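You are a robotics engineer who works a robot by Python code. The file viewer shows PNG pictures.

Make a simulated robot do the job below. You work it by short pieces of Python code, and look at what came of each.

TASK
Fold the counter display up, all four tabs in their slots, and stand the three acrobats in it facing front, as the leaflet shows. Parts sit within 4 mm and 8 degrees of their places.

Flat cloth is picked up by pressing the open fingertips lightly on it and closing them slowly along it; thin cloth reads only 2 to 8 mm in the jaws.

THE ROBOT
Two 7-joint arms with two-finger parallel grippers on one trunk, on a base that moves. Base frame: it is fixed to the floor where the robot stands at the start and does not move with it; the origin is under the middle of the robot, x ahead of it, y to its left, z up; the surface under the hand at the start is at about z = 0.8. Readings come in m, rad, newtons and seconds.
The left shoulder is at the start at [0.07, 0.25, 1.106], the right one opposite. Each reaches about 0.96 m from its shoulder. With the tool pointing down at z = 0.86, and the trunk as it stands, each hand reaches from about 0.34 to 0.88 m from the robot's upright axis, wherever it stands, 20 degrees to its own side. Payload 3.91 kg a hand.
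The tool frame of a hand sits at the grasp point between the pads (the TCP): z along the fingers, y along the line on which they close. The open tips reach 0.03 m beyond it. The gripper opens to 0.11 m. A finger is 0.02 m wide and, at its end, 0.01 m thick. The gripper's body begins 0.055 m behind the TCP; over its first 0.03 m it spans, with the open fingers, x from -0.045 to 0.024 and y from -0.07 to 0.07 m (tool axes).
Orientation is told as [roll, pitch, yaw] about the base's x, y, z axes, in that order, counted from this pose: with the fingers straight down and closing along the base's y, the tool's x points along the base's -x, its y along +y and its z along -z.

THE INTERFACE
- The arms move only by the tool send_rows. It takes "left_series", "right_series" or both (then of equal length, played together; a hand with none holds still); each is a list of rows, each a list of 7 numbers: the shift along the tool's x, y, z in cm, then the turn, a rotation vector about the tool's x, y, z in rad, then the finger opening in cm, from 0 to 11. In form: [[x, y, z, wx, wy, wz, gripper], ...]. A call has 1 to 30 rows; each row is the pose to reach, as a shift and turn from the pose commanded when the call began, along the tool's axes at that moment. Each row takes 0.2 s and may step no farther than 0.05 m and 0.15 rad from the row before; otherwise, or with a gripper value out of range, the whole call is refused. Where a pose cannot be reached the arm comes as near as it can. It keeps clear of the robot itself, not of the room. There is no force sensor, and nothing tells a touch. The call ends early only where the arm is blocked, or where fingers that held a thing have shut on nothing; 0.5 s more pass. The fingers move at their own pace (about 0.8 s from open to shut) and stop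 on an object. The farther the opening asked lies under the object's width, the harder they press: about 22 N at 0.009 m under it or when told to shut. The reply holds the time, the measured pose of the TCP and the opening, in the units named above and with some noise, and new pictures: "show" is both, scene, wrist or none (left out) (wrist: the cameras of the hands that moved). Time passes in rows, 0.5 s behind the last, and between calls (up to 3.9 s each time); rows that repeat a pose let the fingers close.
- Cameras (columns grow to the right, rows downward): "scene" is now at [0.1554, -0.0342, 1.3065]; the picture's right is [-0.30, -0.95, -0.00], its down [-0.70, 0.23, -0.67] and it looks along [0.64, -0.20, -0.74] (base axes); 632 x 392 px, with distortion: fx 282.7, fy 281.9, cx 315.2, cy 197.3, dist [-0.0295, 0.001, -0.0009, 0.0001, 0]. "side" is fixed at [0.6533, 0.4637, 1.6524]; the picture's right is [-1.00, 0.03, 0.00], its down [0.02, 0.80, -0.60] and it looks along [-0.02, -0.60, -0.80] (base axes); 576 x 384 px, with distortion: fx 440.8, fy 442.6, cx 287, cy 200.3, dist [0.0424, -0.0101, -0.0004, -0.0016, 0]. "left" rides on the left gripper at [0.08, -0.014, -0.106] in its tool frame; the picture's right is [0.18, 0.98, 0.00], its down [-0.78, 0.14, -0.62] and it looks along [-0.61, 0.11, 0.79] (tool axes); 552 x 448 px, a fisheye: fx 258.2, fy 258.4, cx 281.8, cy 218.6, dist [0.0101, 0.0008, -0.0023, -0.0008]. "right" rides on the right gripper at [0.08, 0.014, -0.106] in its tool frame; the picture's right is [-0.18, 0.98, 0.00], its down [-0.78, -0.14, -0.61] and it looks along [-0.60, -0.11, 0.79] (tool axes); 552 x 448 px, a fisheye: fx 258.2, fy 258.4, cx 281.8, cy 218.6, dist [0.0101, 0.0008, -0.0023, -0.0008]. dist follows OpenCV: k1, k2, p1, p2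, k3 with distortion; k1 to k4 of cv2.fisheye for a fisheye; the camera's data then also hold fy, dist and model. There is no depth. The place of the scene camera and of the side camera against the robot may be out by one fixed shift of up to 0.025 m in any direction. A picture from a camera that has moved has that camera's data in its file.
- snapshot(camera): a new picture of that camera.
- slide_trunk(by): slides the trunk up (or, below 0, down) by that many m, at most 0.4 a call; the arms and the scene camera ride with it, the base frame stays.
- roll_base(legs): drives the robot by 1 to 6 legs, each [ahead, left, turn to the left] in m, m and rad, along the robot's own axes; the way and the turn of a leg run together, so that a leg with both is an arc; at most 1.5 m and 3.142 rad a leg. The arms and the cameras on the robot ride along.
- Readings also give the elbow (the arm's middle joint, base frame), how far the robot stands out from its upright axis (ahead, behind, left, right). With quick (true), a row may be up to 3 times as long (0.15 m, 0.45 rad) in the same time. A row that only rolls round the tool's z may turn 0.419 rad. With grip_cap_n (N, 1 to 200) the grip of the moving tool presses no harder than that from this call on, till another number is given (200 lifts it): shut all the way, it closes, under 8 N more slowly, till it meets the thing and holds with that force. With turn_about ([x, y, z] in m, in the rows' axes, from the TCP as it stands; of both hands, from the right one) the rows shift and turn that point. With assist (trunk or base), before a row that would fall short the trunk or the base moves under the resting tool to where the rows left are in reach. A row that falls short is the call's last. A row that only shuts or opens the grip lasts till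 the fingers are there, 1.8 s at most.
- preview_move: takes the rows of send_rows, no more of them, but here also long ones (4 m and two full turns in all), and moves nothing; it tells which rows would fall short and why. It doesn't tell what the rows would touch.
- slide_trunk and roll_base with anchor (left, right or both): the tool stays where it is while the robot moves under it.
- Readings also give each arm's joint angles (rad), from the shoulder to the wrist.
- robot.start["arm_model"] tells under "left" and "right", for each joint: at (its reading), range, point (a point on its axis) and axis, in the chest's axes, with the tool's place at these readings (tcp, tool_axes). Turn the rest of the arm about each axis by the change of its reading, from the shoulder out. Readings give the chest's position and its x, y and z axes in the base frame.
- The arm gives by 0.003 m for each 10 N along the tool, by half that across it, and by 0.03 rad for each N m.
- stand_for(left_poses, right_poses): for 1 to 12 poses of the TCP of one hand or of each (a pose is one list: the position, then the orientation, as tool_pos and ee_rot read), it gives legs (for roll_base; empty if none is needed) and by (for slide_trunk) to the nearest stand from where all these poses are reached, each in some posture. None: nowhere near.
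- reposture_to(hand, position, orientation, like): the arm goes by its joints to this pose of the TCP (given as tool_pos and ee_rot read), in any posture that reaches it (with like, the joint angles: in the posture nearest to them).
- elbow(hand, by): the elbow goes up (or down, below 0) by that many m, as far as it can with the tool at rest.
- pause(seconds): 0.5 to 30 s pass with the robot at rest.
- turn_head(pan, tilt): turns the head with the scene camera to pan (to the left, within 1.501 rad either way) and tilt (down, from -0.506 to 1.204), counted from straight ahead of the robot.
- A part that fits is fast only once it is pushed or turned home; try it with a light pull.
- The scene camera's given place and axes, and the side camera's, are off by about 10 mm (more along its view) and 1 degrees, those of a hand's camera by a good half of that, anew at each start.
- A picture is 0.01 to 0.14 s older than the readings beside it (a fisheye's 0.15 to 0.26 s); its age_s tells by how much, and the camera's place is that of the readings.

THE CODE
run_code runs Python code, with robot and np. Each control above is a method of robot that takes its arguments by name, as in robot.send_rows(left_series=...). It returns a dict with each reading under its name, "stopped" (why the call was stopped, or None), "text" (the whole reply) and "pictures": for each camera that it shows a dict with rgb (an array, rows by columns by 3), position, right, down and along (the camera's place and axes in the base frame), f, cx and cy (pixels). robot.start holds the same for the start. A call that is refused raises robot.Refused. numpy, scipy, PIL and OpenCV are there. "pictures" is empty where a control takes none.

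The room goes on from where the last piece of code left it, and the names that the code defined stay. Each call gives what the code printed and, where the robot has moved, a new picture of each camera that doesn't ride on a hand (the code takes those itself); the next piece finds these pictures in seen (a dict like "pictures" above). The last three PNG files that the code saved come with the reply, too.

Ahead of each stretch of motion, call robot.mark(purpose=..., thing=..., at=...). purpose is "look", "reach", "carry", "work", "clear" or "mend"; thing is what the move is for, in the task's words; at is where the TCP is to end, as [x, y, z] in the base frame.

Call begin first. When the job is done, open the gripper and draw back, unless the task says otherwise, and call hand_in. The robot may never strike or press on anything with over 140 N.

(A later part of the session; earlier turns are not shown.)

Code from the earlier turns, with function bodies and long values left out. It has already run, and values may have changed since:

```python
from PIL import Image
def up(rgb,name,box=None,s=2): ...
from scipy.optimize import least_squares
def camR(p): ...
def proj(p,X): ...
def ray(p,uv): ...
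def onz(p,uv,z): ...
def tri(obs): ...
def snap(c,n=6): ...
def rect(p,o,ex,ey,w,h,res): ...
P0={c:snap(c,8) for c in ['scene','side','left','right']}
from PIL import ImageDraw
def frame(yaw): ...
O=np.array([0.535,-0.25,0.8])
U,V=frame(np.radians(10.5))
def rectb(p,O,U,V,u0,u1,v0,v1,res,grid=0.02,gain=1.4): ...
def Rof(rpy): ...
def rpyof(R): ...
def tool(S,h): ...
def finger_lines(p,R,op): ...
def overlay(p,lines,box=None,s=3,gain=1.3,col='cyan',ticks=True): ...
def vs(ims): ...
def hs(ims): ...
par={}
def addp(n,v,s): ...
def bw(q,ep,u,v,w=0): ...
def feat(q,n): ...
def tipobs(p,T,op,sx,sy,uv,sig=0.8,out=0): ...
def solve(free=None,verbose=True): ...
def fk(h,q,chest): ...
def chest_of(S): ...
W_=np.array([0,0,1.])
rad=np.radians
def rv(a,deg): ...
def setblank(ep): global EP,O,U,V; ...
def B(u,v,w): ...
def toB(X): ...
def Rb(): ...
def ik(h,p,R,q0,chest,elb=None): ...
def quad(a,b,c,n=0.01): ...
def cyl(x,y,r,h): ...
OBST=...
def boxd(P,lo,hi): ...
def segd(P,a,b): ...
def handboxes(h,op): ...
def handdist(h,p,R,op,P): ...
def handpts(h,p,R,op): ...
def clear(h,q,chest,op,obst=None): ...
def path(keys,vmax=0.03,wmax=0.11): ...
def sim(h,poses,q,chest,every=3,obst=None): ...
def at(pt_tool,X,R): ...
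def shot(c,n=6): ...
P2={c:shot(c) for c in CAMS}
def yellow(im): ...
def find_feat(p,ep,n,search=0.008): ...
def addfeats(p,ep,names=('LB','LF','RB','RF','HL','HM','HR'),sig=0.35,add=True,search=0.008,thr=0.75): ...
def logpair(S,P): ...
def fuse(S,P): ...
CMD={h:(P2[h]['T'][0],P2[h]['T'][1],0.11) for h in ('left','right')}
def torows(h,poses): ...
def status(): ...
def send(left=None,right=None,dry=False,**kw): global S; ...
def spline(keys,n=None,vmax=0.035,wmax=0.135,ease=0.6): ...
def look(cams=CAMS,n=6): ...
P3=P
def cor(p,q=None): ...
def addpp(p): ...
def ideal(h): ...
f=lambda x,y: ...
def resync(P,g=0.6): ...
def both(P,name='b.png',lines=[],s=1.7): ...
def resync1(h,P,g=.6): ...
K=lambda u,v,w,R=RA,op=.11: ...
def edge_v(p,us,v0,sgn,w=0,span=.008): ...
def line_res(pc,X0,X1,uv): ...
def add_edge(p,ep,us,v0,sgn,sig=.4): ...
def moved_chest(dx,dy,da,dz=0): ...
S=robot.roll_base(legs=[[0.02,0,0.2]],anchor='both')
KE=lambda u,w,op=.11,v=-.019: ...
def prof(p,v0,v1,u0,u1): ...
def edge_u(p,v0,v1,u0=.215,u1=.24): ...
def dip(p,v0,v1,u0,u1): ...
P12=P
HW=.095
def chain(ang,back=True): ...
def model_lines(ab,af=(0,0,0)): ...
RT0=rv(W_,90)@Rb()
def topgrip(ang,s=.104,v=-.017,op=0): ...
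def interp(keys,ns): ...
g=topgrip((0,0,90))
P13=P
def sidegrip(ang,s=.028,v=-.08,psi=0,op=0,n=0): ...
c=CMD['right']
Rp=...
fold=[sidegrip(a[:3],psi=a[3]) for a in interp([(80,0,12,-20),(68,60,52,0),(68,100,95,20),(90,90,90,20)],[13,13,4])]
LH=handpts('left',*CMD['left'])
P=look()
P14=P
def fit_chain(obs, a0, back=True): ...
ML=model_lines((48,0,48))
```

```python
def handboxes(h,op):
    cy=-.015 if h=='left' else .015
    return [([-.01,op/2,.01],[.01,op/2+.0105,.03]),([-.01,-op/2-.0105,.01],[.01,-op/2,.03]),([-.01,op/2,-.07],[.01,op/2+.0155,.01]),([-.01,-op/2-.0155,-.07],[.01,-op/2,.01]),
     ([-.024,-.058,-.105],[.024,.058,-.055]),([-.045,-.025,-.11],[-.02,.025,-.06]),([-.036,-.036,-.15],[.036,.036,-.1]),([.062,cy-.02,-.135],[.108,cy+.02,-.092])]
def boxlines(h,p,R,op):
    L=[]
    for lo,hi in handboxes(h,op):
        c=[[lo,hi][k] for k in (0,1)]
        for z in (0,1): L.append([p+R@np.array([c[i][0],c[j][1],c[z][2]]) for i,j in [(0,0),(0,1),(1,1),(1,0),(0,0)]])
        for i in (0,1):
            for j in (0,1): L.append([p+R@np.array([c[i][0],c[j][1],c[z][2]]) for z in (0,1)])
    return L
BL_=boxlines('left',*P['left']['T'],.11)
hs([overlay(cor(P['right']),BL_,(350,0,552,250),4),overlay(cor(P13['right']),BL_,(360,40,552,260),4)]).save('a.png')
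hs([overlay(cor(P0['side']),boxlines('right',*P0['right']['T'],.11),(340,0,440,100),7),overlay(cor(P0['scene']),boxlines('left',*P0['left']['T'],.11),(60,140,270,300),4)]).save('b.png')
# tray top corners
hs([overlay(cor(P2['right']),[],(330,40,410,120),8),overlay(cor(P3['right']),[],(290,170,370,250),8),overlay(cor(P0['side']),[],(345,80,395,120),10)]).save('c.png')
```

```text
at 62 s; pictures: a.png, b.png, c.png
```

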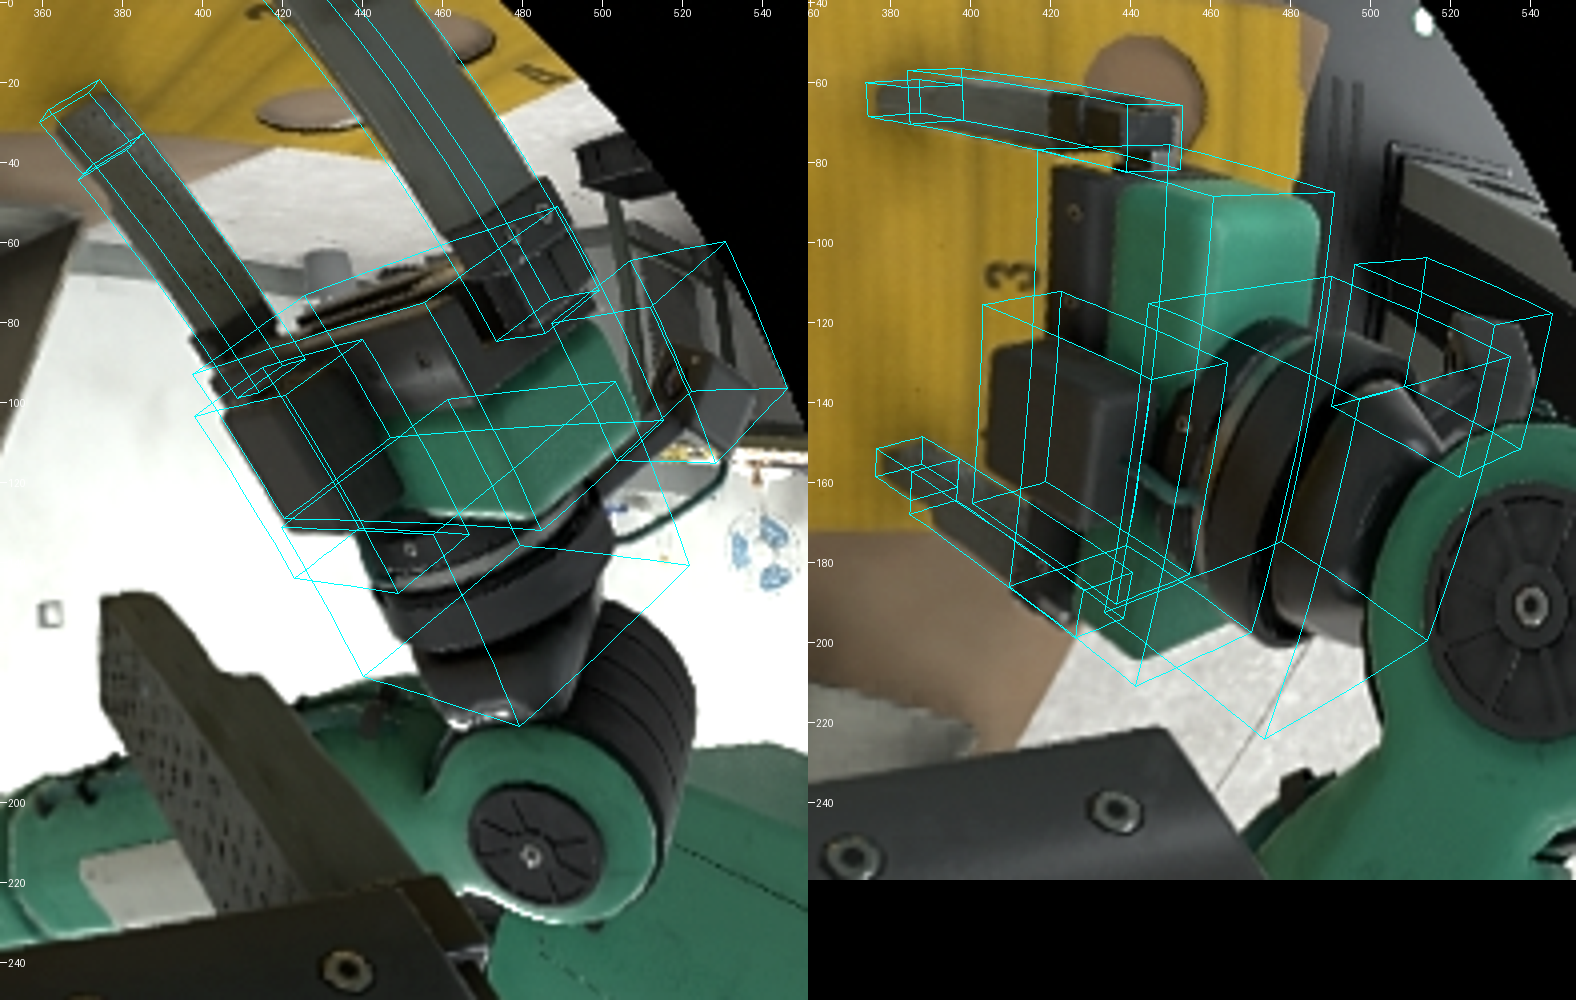

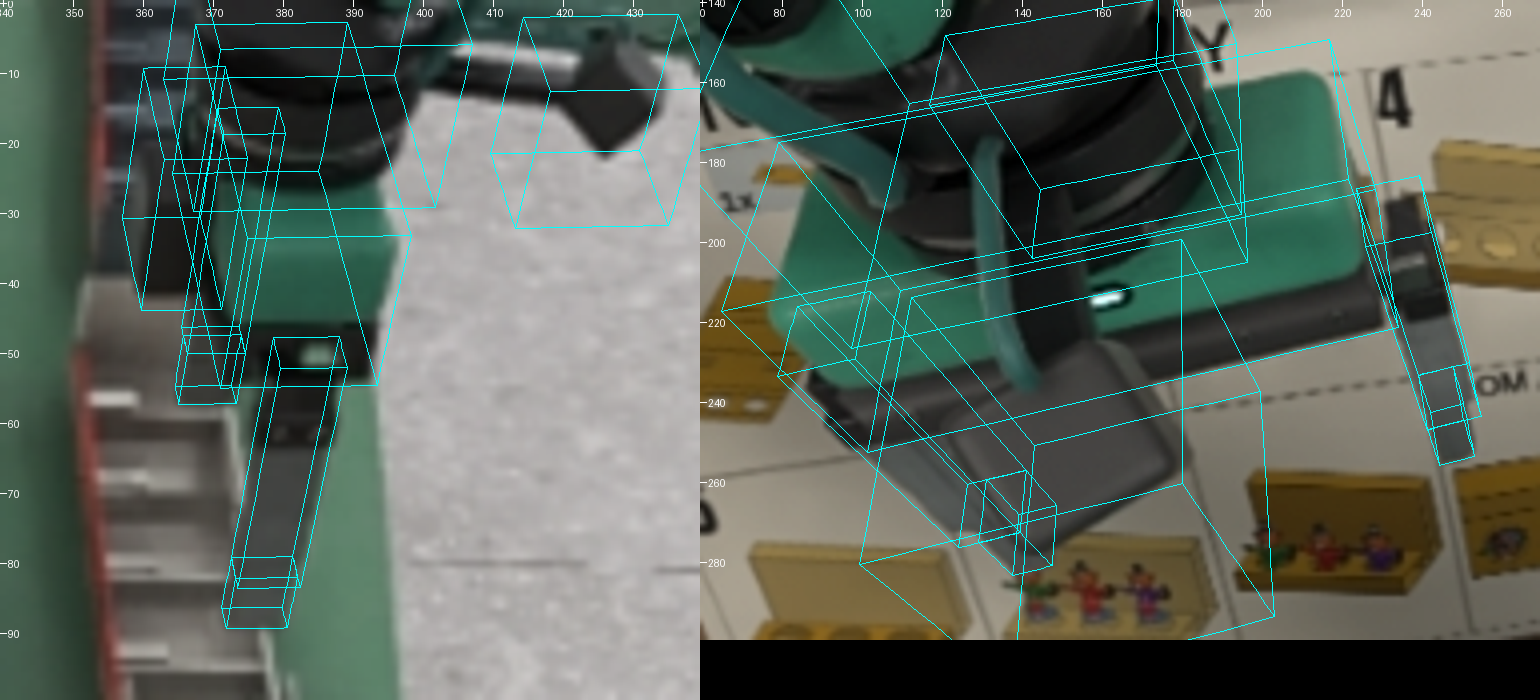

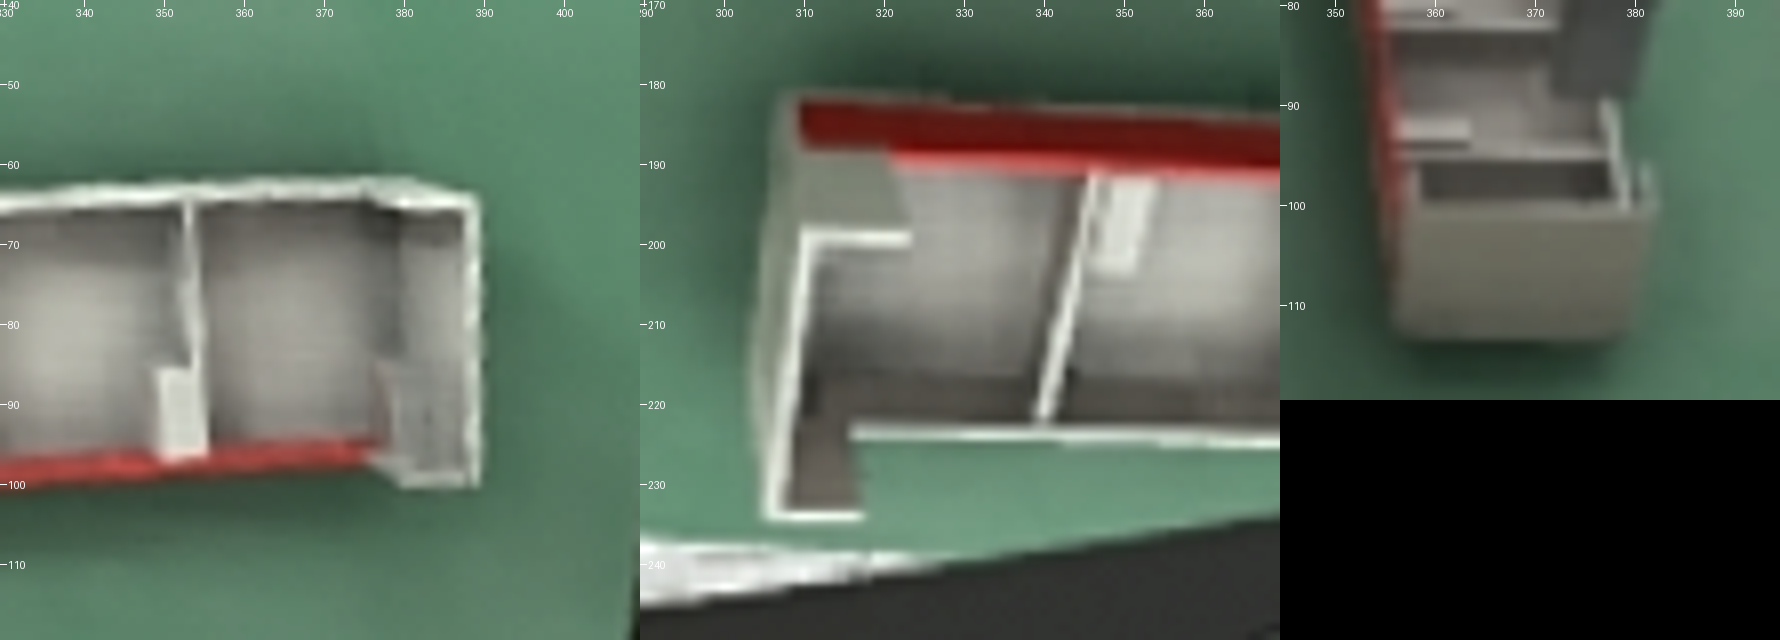

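```python
t1=tri([(cor(P2['right']),(389.5,100)),(cor(P3['right']),(309.5,198)),(cor(P0['side']),(356.5,100))]);t2=tri([(cor(P2['right']),(389,64)),(cor(P3['right']),(305,234)),(cor(P0['side']),(382,100))]);print(t1,t2)
t3=onz(cor(P2['right']),[(231,117)],t1[0][2])[0];print(t3)
e=(t3-t1[0]);OBST['tray']=np.r_[quad(t1[0],t2[0],t1[0]+e*.08),quad(t3,t3+t2[0]-t1[0],t3-e*.08),quad(t1[0],t2[0],t3)-[0,0,.02],quad(t1[0],t2[0],t1[0]-[0,0,.05])]
addp('b4',par['b3']+np.r_[(.003*U+.001*V)[:2],0],.05);setblank('b4')
addfeats(P['left'],'b4',('LB','HL'),thr=.7);addfeats(P13['right'],'b4',('RB','RF','LF','LB'),sig=.5,thr=.7);addfeats(P['side'],'b4',('RB',),thr=.6);addfeats(P['right'],'b4',('LF','LB'),sig=.5,thr=.7)
for p in (P['left'],P['right'],P13['right']): addpp(p)
solve(verbose=False);setblank('b4')
for k in ['left','right','side','scene2','zt','b3','b4','tip',P['left']['pp'],P['right']['pp'],P13['right']['pp']]:print(k,par[k])
def elbow_sim(h,q,dz,chest):
    p,R,pts,_=fk(h,q,chest);z=pts[3][2]
    for t in np.linspace(0,1,8)[1:]: q,e=ik(h,p,R,q,chest,elb=z+dz*t)
    return q
SG=.031;VG=-.084
keysB=[(80,0,12,-20),(84,45,25,-3),(82,90,25,18),(72,128,25,30),(76,95,75,28),(95,66,109,25),(121,47,126,30),(92,80,98,25),(90,90,90,25)]
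A_=interp(keysB,[9,7,5,4,5,4,4,2])
fold=[sidegrip(a[:3],SG,VG,a[3]) for a in A_]
LH=handpts('left',*P['left']['T'],.11)
for a,k in zip(A_,fold):
    c=chain(a[:3]);cp=np.concatenate([quad(B(x[0],-HW,x[1]),B(y[0],-HW,y[1]),B(x[0],HW,x[1])) for x,y in zip(c[:-1],c[1:])])
    print(np.round(a),'tip',np.round(c[3]*1000),'hands %.3f'%handdist('right',*k,LH).min(),'low %.3f'%(handpts('right',*k)[:,2].min()-.8),'card-left %.3f'%handdist('left',*P['left']['T'],.11,cp).min())
q=elbow_sim('right',np.array(S['right_joint angles']),.12,chest_of(S));q=sim('right',fold,q,chest_of(S),3)
```

```text
(array([ 0.4207, -0.5051,  0.852 ]), [0.0018, 0.0015, 0.0027]) (array([ 0.3521, -0.5025,  0.8516]), [0.0009, 0.0016, 0.0012])
[ 0.4062 -0.7952  0.852 ]
left LB 0.79 [ 2.1 -1.8]
left HL 0.97 [1.7 0.7]
right RB 0.94 [-2.1 -1.6]
right RF 0.95 [-2.4 -1.5]
right LF 0.95 [-0.7 -1.3]
right LB 0.91 [-0.4 -0.9]
side RB 0.72 [-1.4 -2. ]
right LF 0.92 [-3.7  4.6]
right LB 0.93 [-3.1  4.4]
left [-0.0045  0.0045  0.0089  0.0064 -0.0017  0.0014]
right [-0.0053  0.0073 -0.0018  0.0084 -0.0077 -0.0038]
side [ 0.0152 -0.0116 -0.0089 -0.0032  0.0035  0.0058]
scene2 [ 0.0143  0.0008 -0.0137  0.0033 -0.0096  0.0014]
zt [0.8033]
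b3 [ 0.5201 -0.2752  0.194 ]
b4 [ 0.5223 -0.2761  0.1779]
tip [0.0286 0.0099 0.0008]
pp35 [-0.0005 -0.     -0.0001  0.     -0.0004  0.0005]
pp36 [ 0.0006  0.0001 -0.0002 -0.0001 -0.001  -0.0007]
pp37 [-0.     -0.     -0.0001 -0.0001  0.0001 -0.0002]
[ 80.   5.  13. -18.] tip [  4. 226.] hands 0.123 low 0.088 card-left 0.082
[ 81.  10.  15. -16.] tip [-12. 223.] hands 0.118 low 0.081 card-left 0.082
[ 81.  15.  16. -14.] tip [-26. 219.] hands 0.111 low 0.075 card-left 0.082
[ 82.  20.  18. -12.] tip [-41. 214.] hands 0.105 low 0.069 card-left 0.082
[ 82.  25.  19. -11.] tip [-54. 207.] hands 0.098 low 0.065 card-left 0.082
[83. 30. 21. -9.] tip [-67. 198.] hands 0.091 low 0.063 card-left 0.076
[83. 35. 22. -7.] tip [-78. 188.] hands 0.085 low 0.061 card-left 0.061
[84. 40. 24. -5.] tip [-89. 177.] hands 0.079 low 0.062 card-left 0.046
[84. 45. 25. -3.] tip [-97. 165.] hands 0.074 low 0.063 card-left 0.031
[84. 51. 25.  0.] tip [-103.  153.] hands 0.070 low 0.065 card-left 0.020
[83. 58. 25.  3.] tip [-108.  141.] hands 0.067 low 0.064 card-left 0.010
[83. 64. 25.  6.] tip [-111.  128.] hands 0.063 low 0.060 card-left 0.000
[83. 71. 25.  9.] tip [-113.  114.] hands 0.061 low 0.055 card-left 0.000
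[83. 77. 25. 12.] tip [-114.  101.] hands 0.060 low 0.051 card-left 0.000
[82. 84. 25. 15.] tip [-113.   87.] hands 0.059 low 0.045 card-left 0.002
[82. 90. 25. 18.] tip [-110.   73.] hands 0.057 low 0.041 card-left 0.008
[80. 98. 25. 20.] tip [-104.   61.] hands 0.060 low 0.038 card-left 0.008
[ 78. 105.  25.  23.] tip [-96.  49.] hands 0.063 low 0.036 card-left 0.008
[ 76. 113.  25.  25.] tip [-87.  37.] hands 0.064 low 0.035 card-left 0.009
[ 74. 120.  25.  28.] tip [-78.  25.] hands 0.064 low 0.035 card-left 0.012
[ 72. 128.  25.  30.] tip [-67.  14.] hands 0.066 low 0.036 card-left 0.015
[ 73. 120.  38.  30.] tip [-63.  12.] hands 0.066 low 0.043 card-left 0.019
[ 74. 112.  50.  29.] tip [-58.  11.] hands 0.067 low 0.050 card-left 0.024
[ 75. 103.  62.  28.] tip [-52.  10.] hands 0.068 low 0.055 card-left 0.029
[76. 95. 75. 28.] tip [-45.  10.] hands 0.071 low 0.059 card-left 0.036
[80. 89. 82. 27.] tip [-44.   9.] hands 0.068 low 0.060 card-left 0.038
[84. 83. 89. 27.] tip [-42.   9.] hands 0.066 low 0.062 card-left 0.039
[87. 78. 95. 26.] tip [-40.   9.] hands 0.064 low 0.064 card-left 0.041
[ 91.  72. 102.  26.] tip [-38.   9.] hands 0.061 low 0.065 card-left 0.043
[ 95.  66. 109.  25.] tip [-36.   9.] hands 0.059 low 0.067 card-left 0.045
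[102.  61. 113.  26.] tip [-38.   7.] hands 0.051 low 0.063 card-left 0.044
[108.  56. 118.  28.] tip [-39.   5.] hands 0.044 low 0.059 card-left 0.038
[114.  52. 122.  29.] tip [-39.   3.] hands 0.037 low 0.054 card-left 0.028
[121.  47. 126.  30.] tip [-40.   0.] hands 0.029 low 0.048 card-left 0.021
[114.  55. 119.  29.] tip [-38.   2.] hands 0.037 low 0.053 card-left 0.029
[106.  64. 112.  28.] tip [-37.   3.] hands 0.045 low 0.057 card-left 0.040
[ 99.  72. 105.  26.] tip [-35.   4.] hands 0.052 low 0.060 card-left 0.046
[92. 80. 98. 25.] tip [-33.   4.] hands 0.059 low 0.061 card-left 0.049
[91. 85. 94. 25.] tip [-31.   2.] hands 0.060 low 0.059 card-left 0.050
[90. 90. 90. 25.] tip [-29.  -0.] hands 0.060 low 0.057 card-left 0.052
0 [ 0.553 -0.373  0.967] [ 0.87  1.04 -1.25  1.71 -0.59  0.82  1.36] err 0.00 elb [ 0.33 -0.81  1.12] ('lid', np.float64(0.085))
3 [ 0.532 -0.378  0.961] [ 0.66  1.05 -1.08  1.76 -0.51  0.78  0.88] err 0.00 elb [ 0.29 -0.82  1.09] ('lid', np.float64(0.069))
6 [ 0.514 -0.381  0.949] [ 0.49  1.01 -0.93  1.74 -0.45  0.86  0.43] err 0.00 elb [ 0.27 -0.81  1.06] ('lid', np.float64(0.061))
9 [ 0.502 -0.383  0.933] [ 0.41  0.94 -0.84  1.66 -0.48  1.03  0.05] err 0.00 elb [ 0.26 -0.8   1.03] ('lidh', np.float64(0.061))
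12 [ 0.499 -0.384  0.916] [ 0.44  0.85 -0.83  1.54 -0.56  1.24 -0.24] err 0.00 elb [ 0.27 -0.78  1.01] ('lid', np.float64(0.048))
15 [ 0.501 -0.383  0.898] [ 0.5   0.8  -0.84  1.46 -0.71  1.39 -0.5 ] err 0.00 elb [ 0.29 -0.75  1.01] ('lid', np.float64(0.051))
18 [ 0.516 -0.379  0.882] [ 0.57  0.75 -0.86  1.4  -0.87  1.44 -0.72] err 0.00 elb [ 0.31 -0.74  1.01] ('lid', np.float64(0.063))
21 [ 0.527 -0.377  0.875] [ 0.59  0.76 -0.85  1.44 -1.01  1.39 -0.91] err 0.00 elb [ 0.32 -0.74  1.01] ('lid', np.float64(0.075))
24 [ 0.526 -0.377  0.884] [ 0.53  0.81 -0.8   1.56 -1.08  1.25 -1.08] err 0.00 elb [ 0.3  -0.76  1.01] ('lid', np.float64(0.087))
27 [ 0.513 -0.38   0.887] [ 0.43  0.86 -0.73  1.68 -1.12  1.11 -1.27] err 0.00 elb [ 0.27 -0.78  1.01] ('tray', np.float64(0.085))
30 [ 0.495 -0.383  0.886] [ 0.31  0.9  -0.66  1.8  -1.18  0.96 -1.47] err 0.00 elb [ 0.24 -0.8   1.01] ('tray', np.float64(0.06))
33 [ 0.47  -0.387  0.874] [ 0.15  0.95 -0.62  1.93 -1.31  0.74 -1.69] err 0.00 elb [ 0.2  -0.82  1.02] ('tray', np.float64(0.027))
36 [ 0.498 -0.382  0.883] [ 0.31  0.89 -0.67  1.78 -1.18  0.97 -1.48] err 0.00 elb [ 0.24 -0.79  1.01] ('tray', np.float64(0.059))
39 [ 0.511 -0.38   0.879] [ 0.36  0.86 -0.69  1.7  -1.14  1.04 -1.43] err 0.00 elb [ 0.26 -0.78  1.01] ('tray', np.float64(0.07))
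at 62 s; pictures: none, as the robot has not moved
```

```python
addp('zt',0.8015,0.0003)
for p in (P14['right'],P13['right'],P12['right']): addp(p['pp'],np.zeros(6),np.array([.002]*3+[.006]*3))
solve(verbose=False);setblank('b4')
for k in ['left','right','side','zt','b3','b4','tip',P['left']['pp'],P['right']['pp'],P13['right']['pp']]:print(k,par[k])
print(edge_v(P['left'],[-.2,-.17,-.14,-.11],-.095,-1),edge_v(P['left'],[-.19,-.17,-.14,-.11],.095,1),edge_v(P['side'],[-.06,-.04,-.02],-.095,-1),edge_v(P['scene'],[-.2,-.17,-.14,-.11],.095,1))
print(edge_v(P12['left'],[-.2,-.17,-.14,-.11],-.095,-1),edge_v(P12['left'],[-.19,-.17,-.14,-.11],.095,1),edge_v(P12['side'],[-.06,-.04,-.02],-.095,-1),edge_v(P12['scene'],[-.2,-.17,-.14,-.11],.095,1))
hs([Image.fromarray(rectb(cor(Q['left']),O,U,V,-0.2,0.01,-0.11,0.11,0.0003,grid=.01)) for Q in (P12,P14)]).save('a.png')
keysB=[(72,0,30,-20),(64,25,45,-12),(62,55,45,0),(64,100,35,22),(68,128,27,30),(76,95,75,28),(95,66,109,25)]
A_=interp(keysB,[5,5,7,4,4,4])
fold=[sidegrip(a[:3],SG,VG,a[3]) for a in A_]
def check(A_,fold):
  for a,k in zip(A_,fold):
    c=chain(a[:3]);cp=np.concatenate([quad(B(x[0],-HW,x[1]),B(y[0],-HW,y[1]),B(x[0],HW,x[1])) for x,y in zip(c[:-1],c[1:])])
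    print(np.round(a),'tip',np.round(c[3]*1000),'hands %.3f'%handdist('right',*k,LH).min(),'low %.3f'%(handpts('right',*k)[:,2].min()-.8),'card-left %.3f'%handdist('left',*P['left']['T'],.11,cp).min())
check(A_[::2],fold[::2])
q=elbow_sim('right',np.array(S['right_joint angles']),.12,chest_of(S));q=sim('right',fold,q,chest_of(S),4)
```

```text
left [-0.0044  0.0033  0.0103  0.0069 -0.0015  0.0016]
right [-0.0053  0.0062 -0.0004  0.0085 -0.0075 -0.0046]
side [ 0.0145 -0.0114 -0.0091 -0.0021  0.0035  0.0057]
zt [0.8016]
b3 [ 0.5209 -0.2748  0.194 ]
b4 [ 0.5235 -0.2758  0.1761]
tip [0.0303 0.0099 0.0007]
pp35 [-0.0003  0.     -0.0001 -0.     -0.0001  0.0002]
pp36 [ 0.0016  0.     -0.0015 -0.0018 -0.0033 -0.002 ]
pp37 [ 0.0005  0.0002 -0.0006  0.     -0.0009 -0.002 ]
[  nan -97.3 -96.3 -95.6] [95.7 95.3 94.3 93.8] [-95.1 -95.  -94.6] [91.  91.3 91.3 86.9]
[-86.9 -96.8 -96.  -95.4] [93.3 93.4 93.1 93.6] [-94.5 -94.2 -93.8] [90.7 91.2 91.2 86.9]
[ 70.   5.  33. -18.] tip [ 10. 216.] hands 0.136 low 0.078 card-left 0.083
[ 67.  15.  39. -15.] tip [ -9. 206.] hands 0.129 low 0.067 card-left 0.083
[ 64.  25.  45. -12.] tip [-25. 190.] hands 0.123 low 0.059 card-left 0.083
[63. 37. 45. -7.] tip [-42. 174.] hands 0.114 low 0.056 card-left 0.083
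[62. 49. 45. -2.] tip [-55. 155.] hands 0.106 low 0.057 card-left 0.062
[62. 61. 44.  3.] tip [-67. 134.] hands 0.100 low 0.058 card-left 0.042
[63. 74. 41.  9.] tip [-75. 112.] hands 0.095 low 0.050 card-left 0.024
[63. 87. 38. 16.] tip [-79.  89.] hands 0.090 low 0.042 card-left 0.026
[ 64. 100.  35.  22.] tip [-78.  65.] hands 0.084 low 0.036 card-left 0.032
[ 66. 114.  31.  26.] tip [-74.  39.] hands 0.077 low 0.032 card-left 0.022
[ 68. 128.  27.  30.] tip [-63.  16.] hands 0.071 low 0.033 card-left 0.020
[ 72. 112.  51.  29.] tip [-56.  12.] hands 0.069 low 0.048 card-left 0.026
[76. 95. 75. 28.] tip [-45.  10.] hands 0.071 low 0.057 card-left 0.037
[86. 80. 92. 26.] tip [-41.   9.] hands 0.065 low 0.061 card-left 0.041
[ 95.  66. 109.  25.] tip [-36.   9.] hands 0.059 low 0.065 card-left 0.046
0 [ 0.57  -0.37   0.958] [ 0.83  1.01 -1.2   1.67 -0.61  0.79  1.2 ] err 0.00 elb [ 0.33 -0.8   1.11] ('lid', np.float64(0.079))
4 [ 0.561 -0.372  0.945] [ 0.6   0.96 -0.99  1.65 -0.53  0.82  0.62] err 0.00 elb [ 0.3  -0.8   1.06] ('lid', np.float64(0.076))
8 [ 0.548 -0.375  0.93 ] [ 0.49  0.87 -0.86  1.54 -0.51  1.04  0.15] err 0.00 elb [ 0.28 -0.78  1.02] ('lid', np.float64(0.066))
12 [ 0.538 -0.377  0.911] [ 0.51  0.77 -0.83  1.4  -0.59  1.31 -0.21] err 0.00 elb [ 0.3  -0.75  1.  ] ('lid', np.float64(0.048))
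16 [ 0.534 -0.376  0.891] [ 0.6   0.71 -0.86  1.3  -0.76  1.5  -0.53] err 0.00 elb [ 0.32 -0.72  1.  ] ('lid', np.float64(0.061))
20 [ 0.534 -0.375  0.871] [ 0.62  0.72 -0.87  1.35 -0.98  1.47 -0.84] err 0.00 elb [ 0.33 -0.72  1.01] ('lid', np.float64(0.071))
24 [ 0.527 -0.377  0.882] [ 0.52  0.8  -0.79  1.55 -1.08  1.26 -1.08] err 0.00 elb [ 0.3  -0.76  1.01] ('lid', np.float64(0.085))
28 [ 0.505 -0.381  0.887] [ 0.35  0.87 -0.67  1.74 -1.14  1.03 -1.41] err 0.00 elb [ 0.25 -0.79  1.01] ('tray', np.float64(0.07))
at 62 s; pictures: a.png
```

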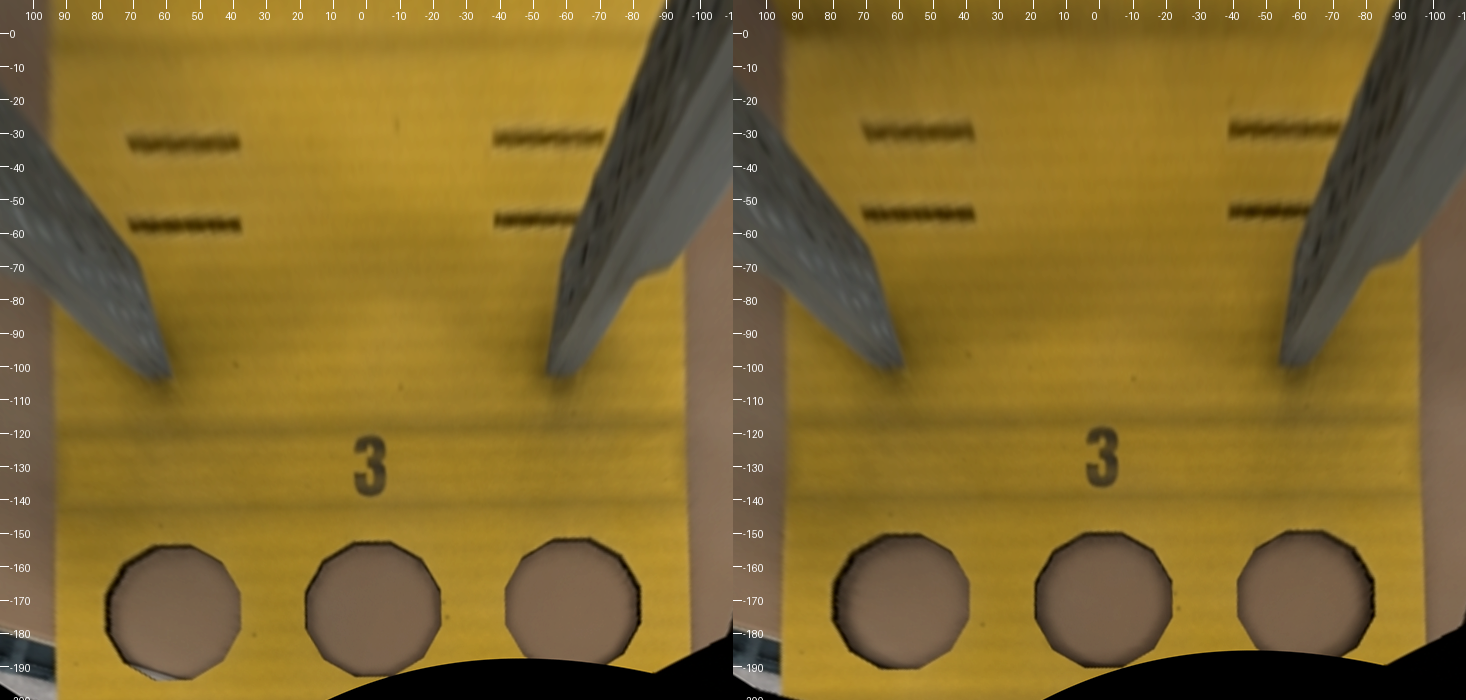

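```python
par['b4'][2]+=rad(.25);setblank('b4')
g=sidegrip((70,0,30),SG,VG,-20)
robot.mark(purpose='reach',thing='counter display: side edge of panel 2',at=list(map(float,g[0])))
S=robot.elbow(hand='right',by=0.12);print(S['stopped']);status()
Rp=path([CMD['right'],(g[0],g[1],0,5)])+[g,g]
send(None,Rp,grip_cap_n=9)
P=look();P15=P;both(P,lines=model_lines((70,0,30)))
overlay(cor(P['right']),model_lines((70,0,30)),(190,0,390,260),4).save('a.png')
```

```text
None
left B [-106.3    2.4   31.1] err mm [ 0.4 -1.2  7.3] deg [ 0.  -0.7 -0.6] op 0.1102 q [1.29, -0.009, -2.051, 1.836, -2.485, 1.459, -1.037] elb [0.3811, 0.0303, 1.1349] ('leaflet', np.float64(0.087))
right B [ 19.3 -95.3 160.9] err mm [-0.6  0.   0.2] deg [-0.1  0.1  0.1] op 0.1101 q [0.997, 1.012, -1.386, 1.679, -0.569, 0.841, 1.48] elb [0.3437, -0.8009, 1.1353] ('lid', np.float64(0.092))
t 64.9 rows 7 stopped None chest [-0.0171, -0.2801, 1.2551]
["right joints allow a turn about the tool's z of: [2.443, -4.712]"]
left B [-106.3    2.4   31.1] err mm [ 0.4 -1.2  7.3] deg [-0.  -0.8 -0.6] op 0.1102 q [1.29, -0.009, -2.051, 1.836, -2.485, 1.459, -1.037] elb [0.3811, 0.0303, 1.1349] ('leaflet', np.float64(0.087))
right B [  39.3 -101.2  157.9] err mm [ 1.5 -0.2  0.4] deg [0.1 0.1 0.3] op 0.0755 q [0.963, 0.997, -1.335, 1.639, -0.581, 0.824, 1.339] elb [0.3467, -0.7939, 1.1245] ('lid', np.float64(0.087))
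at 68 s; pictures: scene, side, b.png, a.png
```

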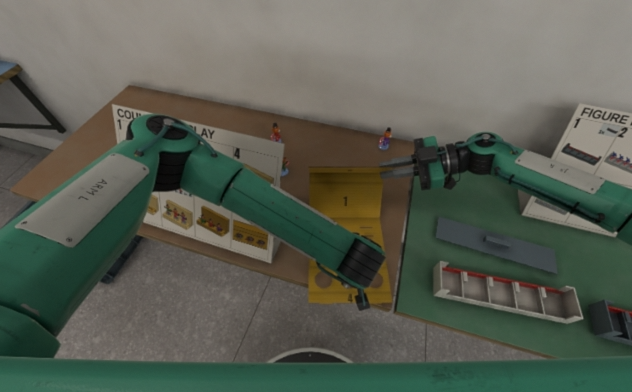

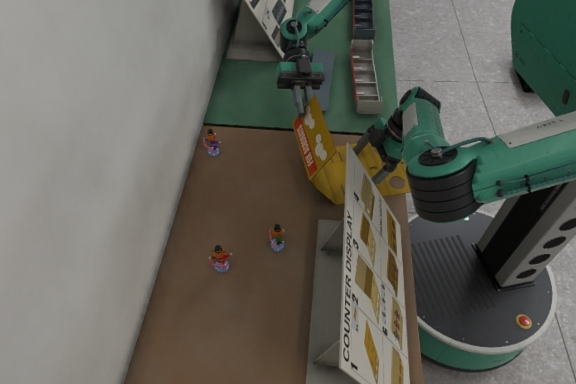

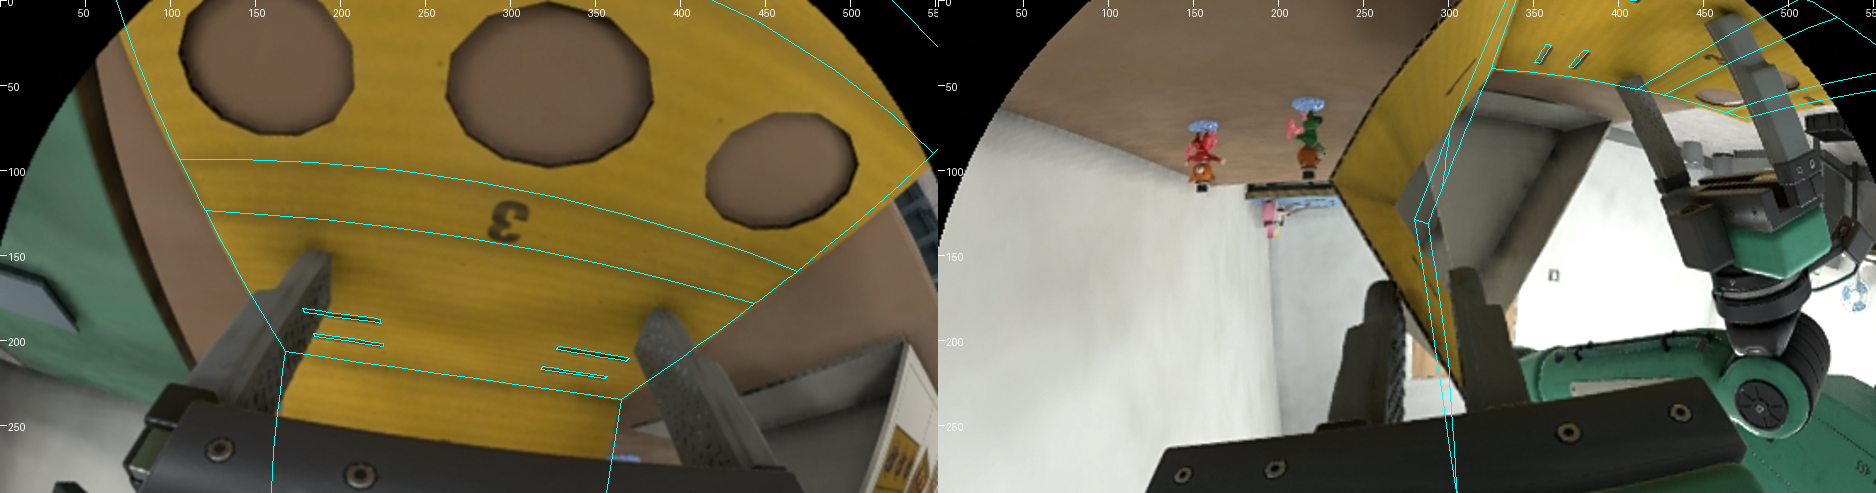

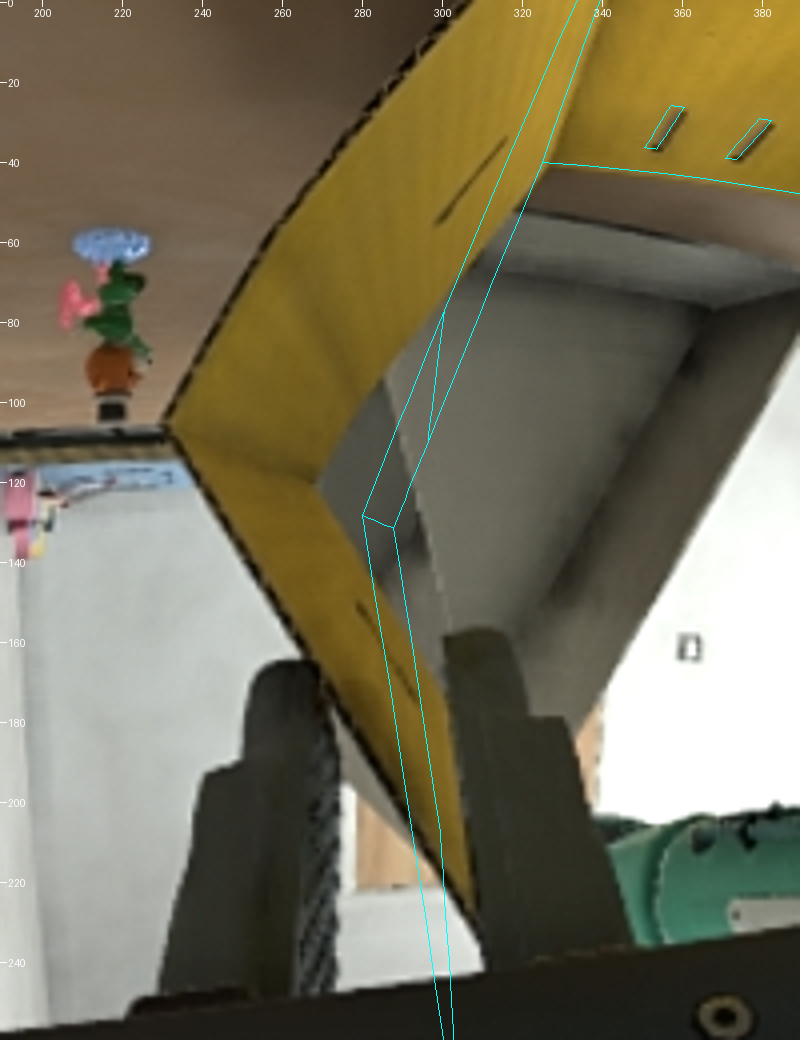

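```python
S=robot.pause(seconds=0.8);print(S['t']);status()
P=look();P15=P
overlay(cor(P['right']),model_lines((70,0,30)),(190,0,390,260),4).save('a.png')
```

```text
68.9
left B [-106.3    2.4   31.1] err mm [ 0.4 -1.2  7.3] deg [-0.  -0.8 -0.6] op 0.1102 q [1.29, -0.009, -2.051, 1.834, -2.485, 1.459, -1.037] elb [0.3811, 0.0303, 1.1349] ('leaflet', np.float64(0.086))
right B [  41.5 -101.2  159. ] err mm [ 3.7 -0.2  1.5] deg [ 0.2 -0.4 -0.1] op 0.0118 q [0.962, 0.997, -1.33, 1.639, -0.579, 0.819, 1.333] elb [0.3467, -0.7939, 1.1245] ('lid', np.float64(0.089))
at 69 s; pictures: scene, side, a.png
```

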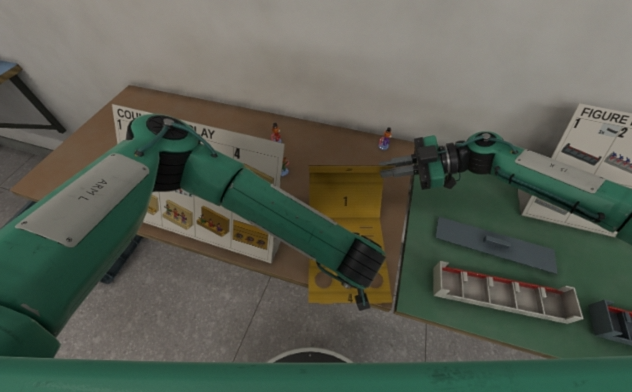

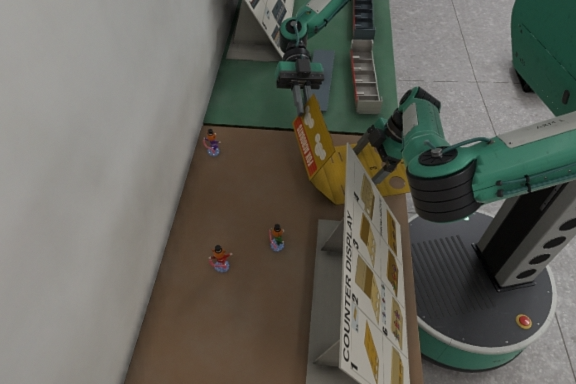

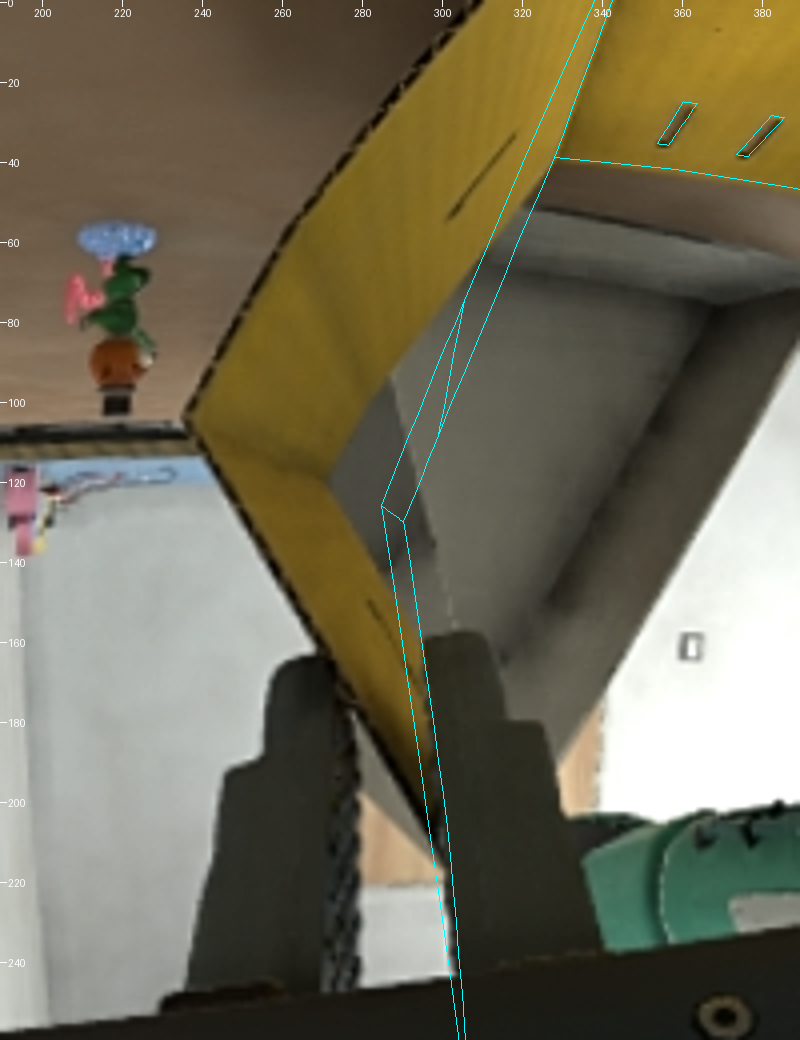

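```python
x=fit_chain([(P['right'],2,-1,(236,104)),(P['right'],2,1,(271.5,120)),(P['right'],1,-1,(262,56))],np.array([60,0,65.]))
def onv(p,uv,v):
    pc=cor(p);r=ray(pc,uv);t=((B(0,v,0)-pc['position'])@V)/(r@V);return toB(pc['position']+r*t[:,None])
e=onv(P['right'],[(236,104),(270,164),(297,210)],-.095);print(e,np.degrees(np.arctan2(e[2,2]-e[0,2],e[2,0]-e[0,0])))
print(onv(P['right'],[(307,0),(262,56)],-.095))
```

```text
[56.5  7.2 65.   1.6  0.2] [ 0.5 -0.1 -1.3  0.4  0.2 -0.4 -0.1  0.2  0.   0.8  0.1]
[[ 0.07   -0.095   0.1091]
 [ 0.0517 -0.095   0.1411]
 [ 0.0366 -0.095   0.166 ]] 120.47720846418777
[[ 0.0341 -0.095   0.0483]
 [ 0.0569 -0.095   0.0831]]
at 69 s; pictures: none, as the robot has not moved
```

```python
g=sidegrip((57,6,56),SG,VG,-17)
robot.mark(purpose='mend',thing='counter display: grip on the side edge of panel 2',at=list(map(float,g[0])))
c=CMD['right']
Rp=path([(c[0],c[1],.02),(g[0],g[1],.016,4)])+[g,g,g]
send(None,Rp,grip_cap_n=14)
P=look();P16=P
overlay(cor(P['right']),model_lines((57,6,56)),(190,0,390,260),4).save('a.png')
```

```text
t 71.4 rows 7 stopped None chest [-0.0171, -0.2798, 1.2551]
["right joints allow a turn about the tool's z of: [2.967, -4.363]"]
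left B [-106.3    2.5   31.1] err mm [ 0.4 -1.1  7.3] deg [-0.  -0.8 -0.6] op 0.1102 q [1.29, -0.009, -2.051, 1.834, -2.485, 1.459, -1.037] elb [0.3811, 0.0303, 1.1349] ('leaflet', np.float64(0.086))
right B [  52.4 -100.1  143.7] err mm [2.1 1.1 2.6] deg [ 0.4 -0.8 -0.2] op 0.0019 q [0.806, 0.96, -1.185, 1.597, -0.539, 0.778, 0.923] elb [0.3298, -0.7933, 1.0919] ('lid', np.float64(0.082))
at 71 s; pictures: scene, side, a.png
```

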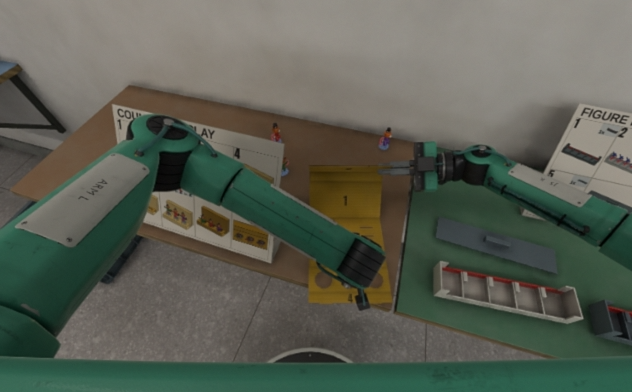

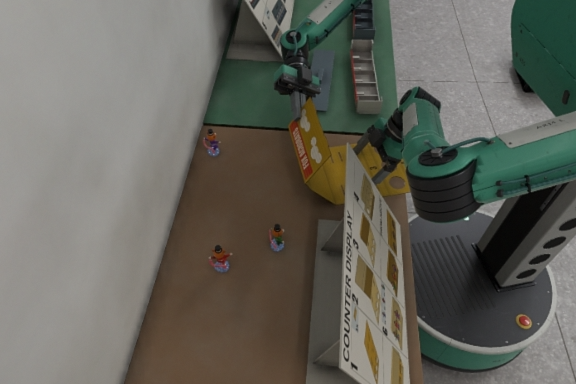

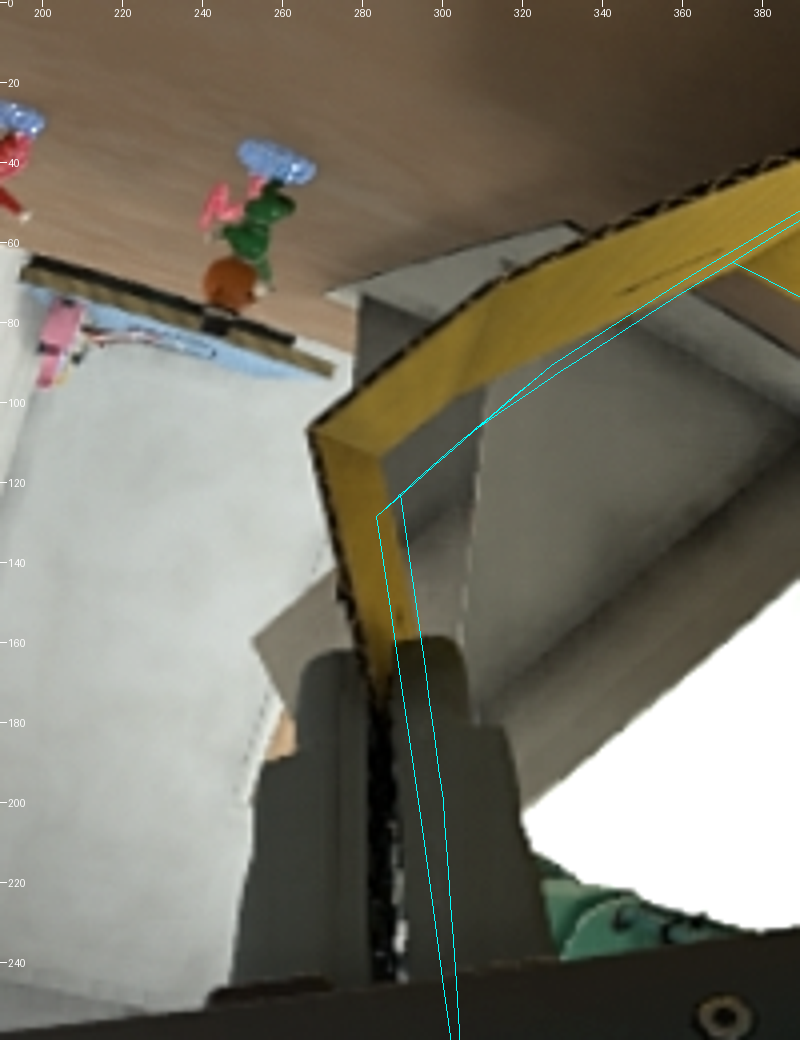

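```python
P=look();print(np.abs(P['right']['rgb'].astype(int)-P16['right']['rgb']).mean())
if np.abs(P['right']['rgb'].astype(int)-P16['right']['rgb'])[150:240,260:320].mean()<3:
    S=robot.pause(seconds=0.5);print('paused',S['t']);status();P=look()
P16=P
overlay(cor(P['right']),model_lines((57,6,56)),(190,0,420,260),4).save('a.png')
addfeats(P['left'],'b4',('LB','HL'),thr=.6,add=False)
```

```text
3.9678091571773635
paused 71.9
left B [-106.4    2.6   31.1] err mm [ 0.3 -1.1  7.3] deg [-0.  -0.8 -0.6] op 0.1102 q [1.29, -0.009, -2.051, 1.834, -2.485, 1.459, -1.037] elb [0.3811, 0.0303, 1.1349] ('leaflet', np.float64(0.086))
right B [  52.3 -100.1  143.7] err mm [2.  1.1 2.6] deg [ 0.4 -0.7 -0.1] op 0.0024 q [0.808, 0.96, -1.185, 1.597, -0.539, 0.778, 0.923] elb [0.3298, -0.7933, 1.0919] ('lid', np.float64(0.083))
left LB 0.78 [0.2 0.8]
left HL 0.97 [0.3 1.3]
at 72 s; pictures: scene, side, a.png
```

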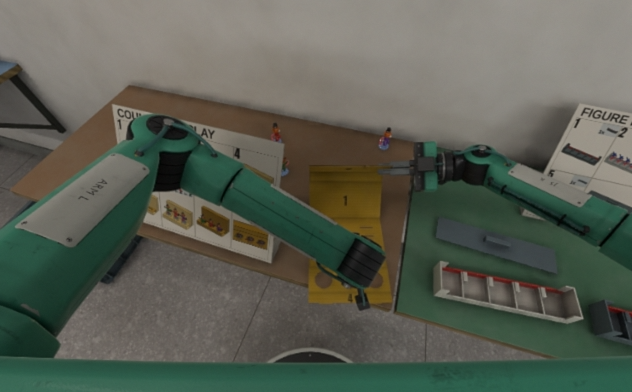

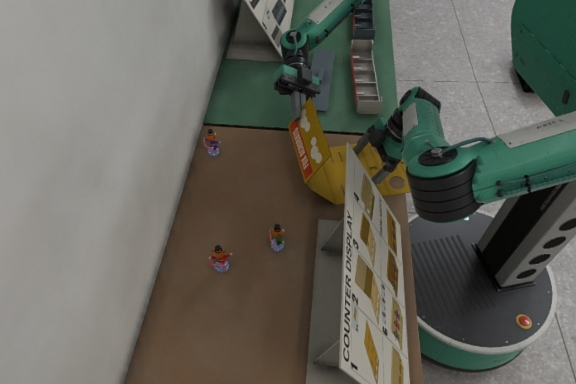

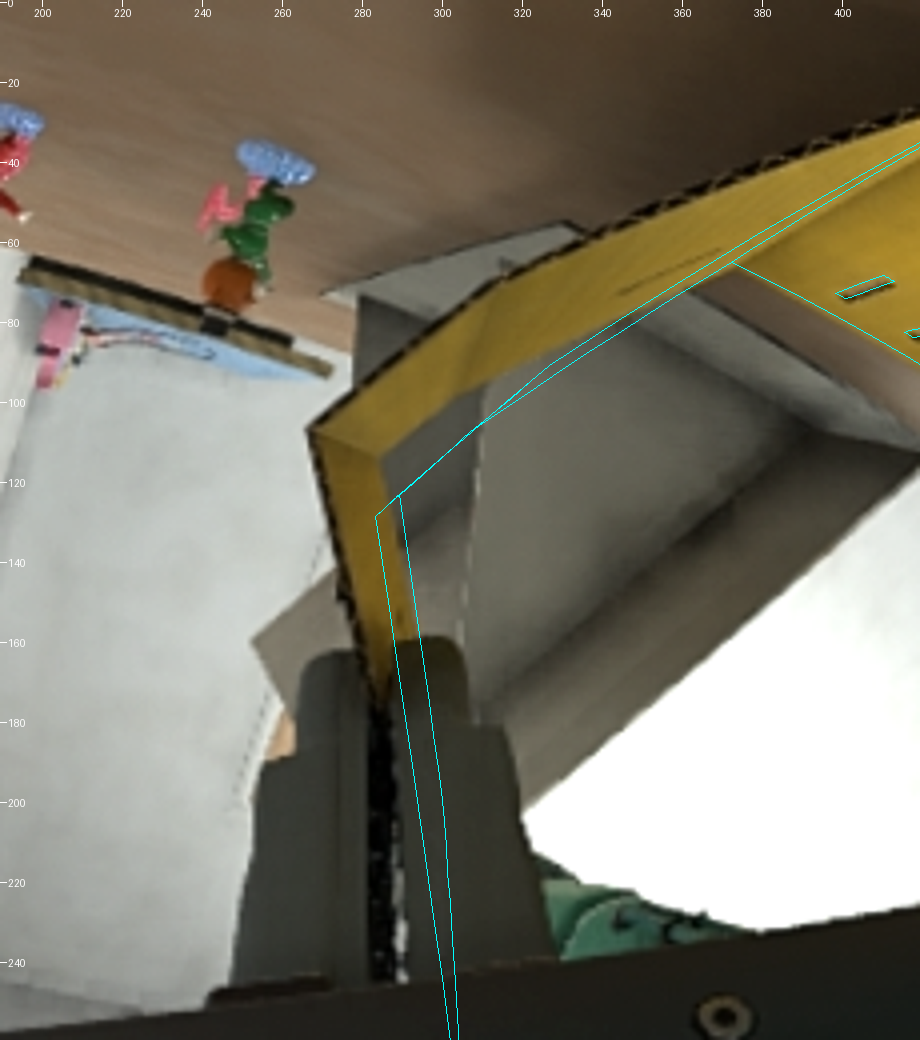

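```python
def profile_img(p,v=-.095,u0=-.14,u1=.11,w0=-.01,w1=.2,res=.00025,lines=[]):
    im=rect(cor(p),B(u0,v,w1),U,-W_,u1-u0,w1-w0,res);im=Image.fromarray(np.clip(im*1.5,0,255).astype(np.uint8));d=ImageDraw.Draw(im)
    for u in np.arange(np.ceil(u0*100)/100,u1,.01): x=(u-u0)/res;d.line([x,0,x,8],fill='white');d.text((x-8,10),'%d'%round(u*1000),fill='red')
    for w in np.arange(np.ceil(w0*100)/100,w1,.01): y=(w1-w)/res;d.line([0,y,8,y],fill='white');d.text((10,y-5),'%d'%round(w*1000),fill='red')
    for l in lines: d.line([((u-u0)/res,(w1-w)/res) for u,w in l],fill='cyan')
    return im
e=onv(P['right'],[(419,28),(380,42),(340,57),(312,72),(290,88.5),(267.5,107),(279,160)],-.095);print(e)
d=np.diff(e,axis=0);print(np.degrees(np.arctan2(d[:,2],d[:,0])))
p,R=P['right']['T'];print('grip centre',toB(p+R@[0,0,.018]))
hs([profile_img(P['right'],-.095,-.02,.12,0,.18,lines=[chain((53,3,68))]),profile_img(P['right'],.095,-.02,.12,0,.18,lines=[chain((53,3,68))]),profile_img(P['side'],.095,-.02,.12,0,.2,lines=[chain((53,3,68))])]).save('a.png')
```

```text
[[ 0.0218 -0.095   0.0262]
 [ 0.0389 -0.095   0.0463]
 [ 0.055  -0.095   0.0638]
 [ 0.065  -0.095   0.0769]
 [ 0.0721 -0.095   0.0889]
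 [ 0.0793 -0.095   0.1017]
 [ 0.0644 -0.095   0.1253]]
[ 49.5857  47.5448  52.5239  59.4373  60.5076 122.1728]
grip centre [ 0.0547 -0.0827  0.1394]
at 72 s; pictures: a.png
```

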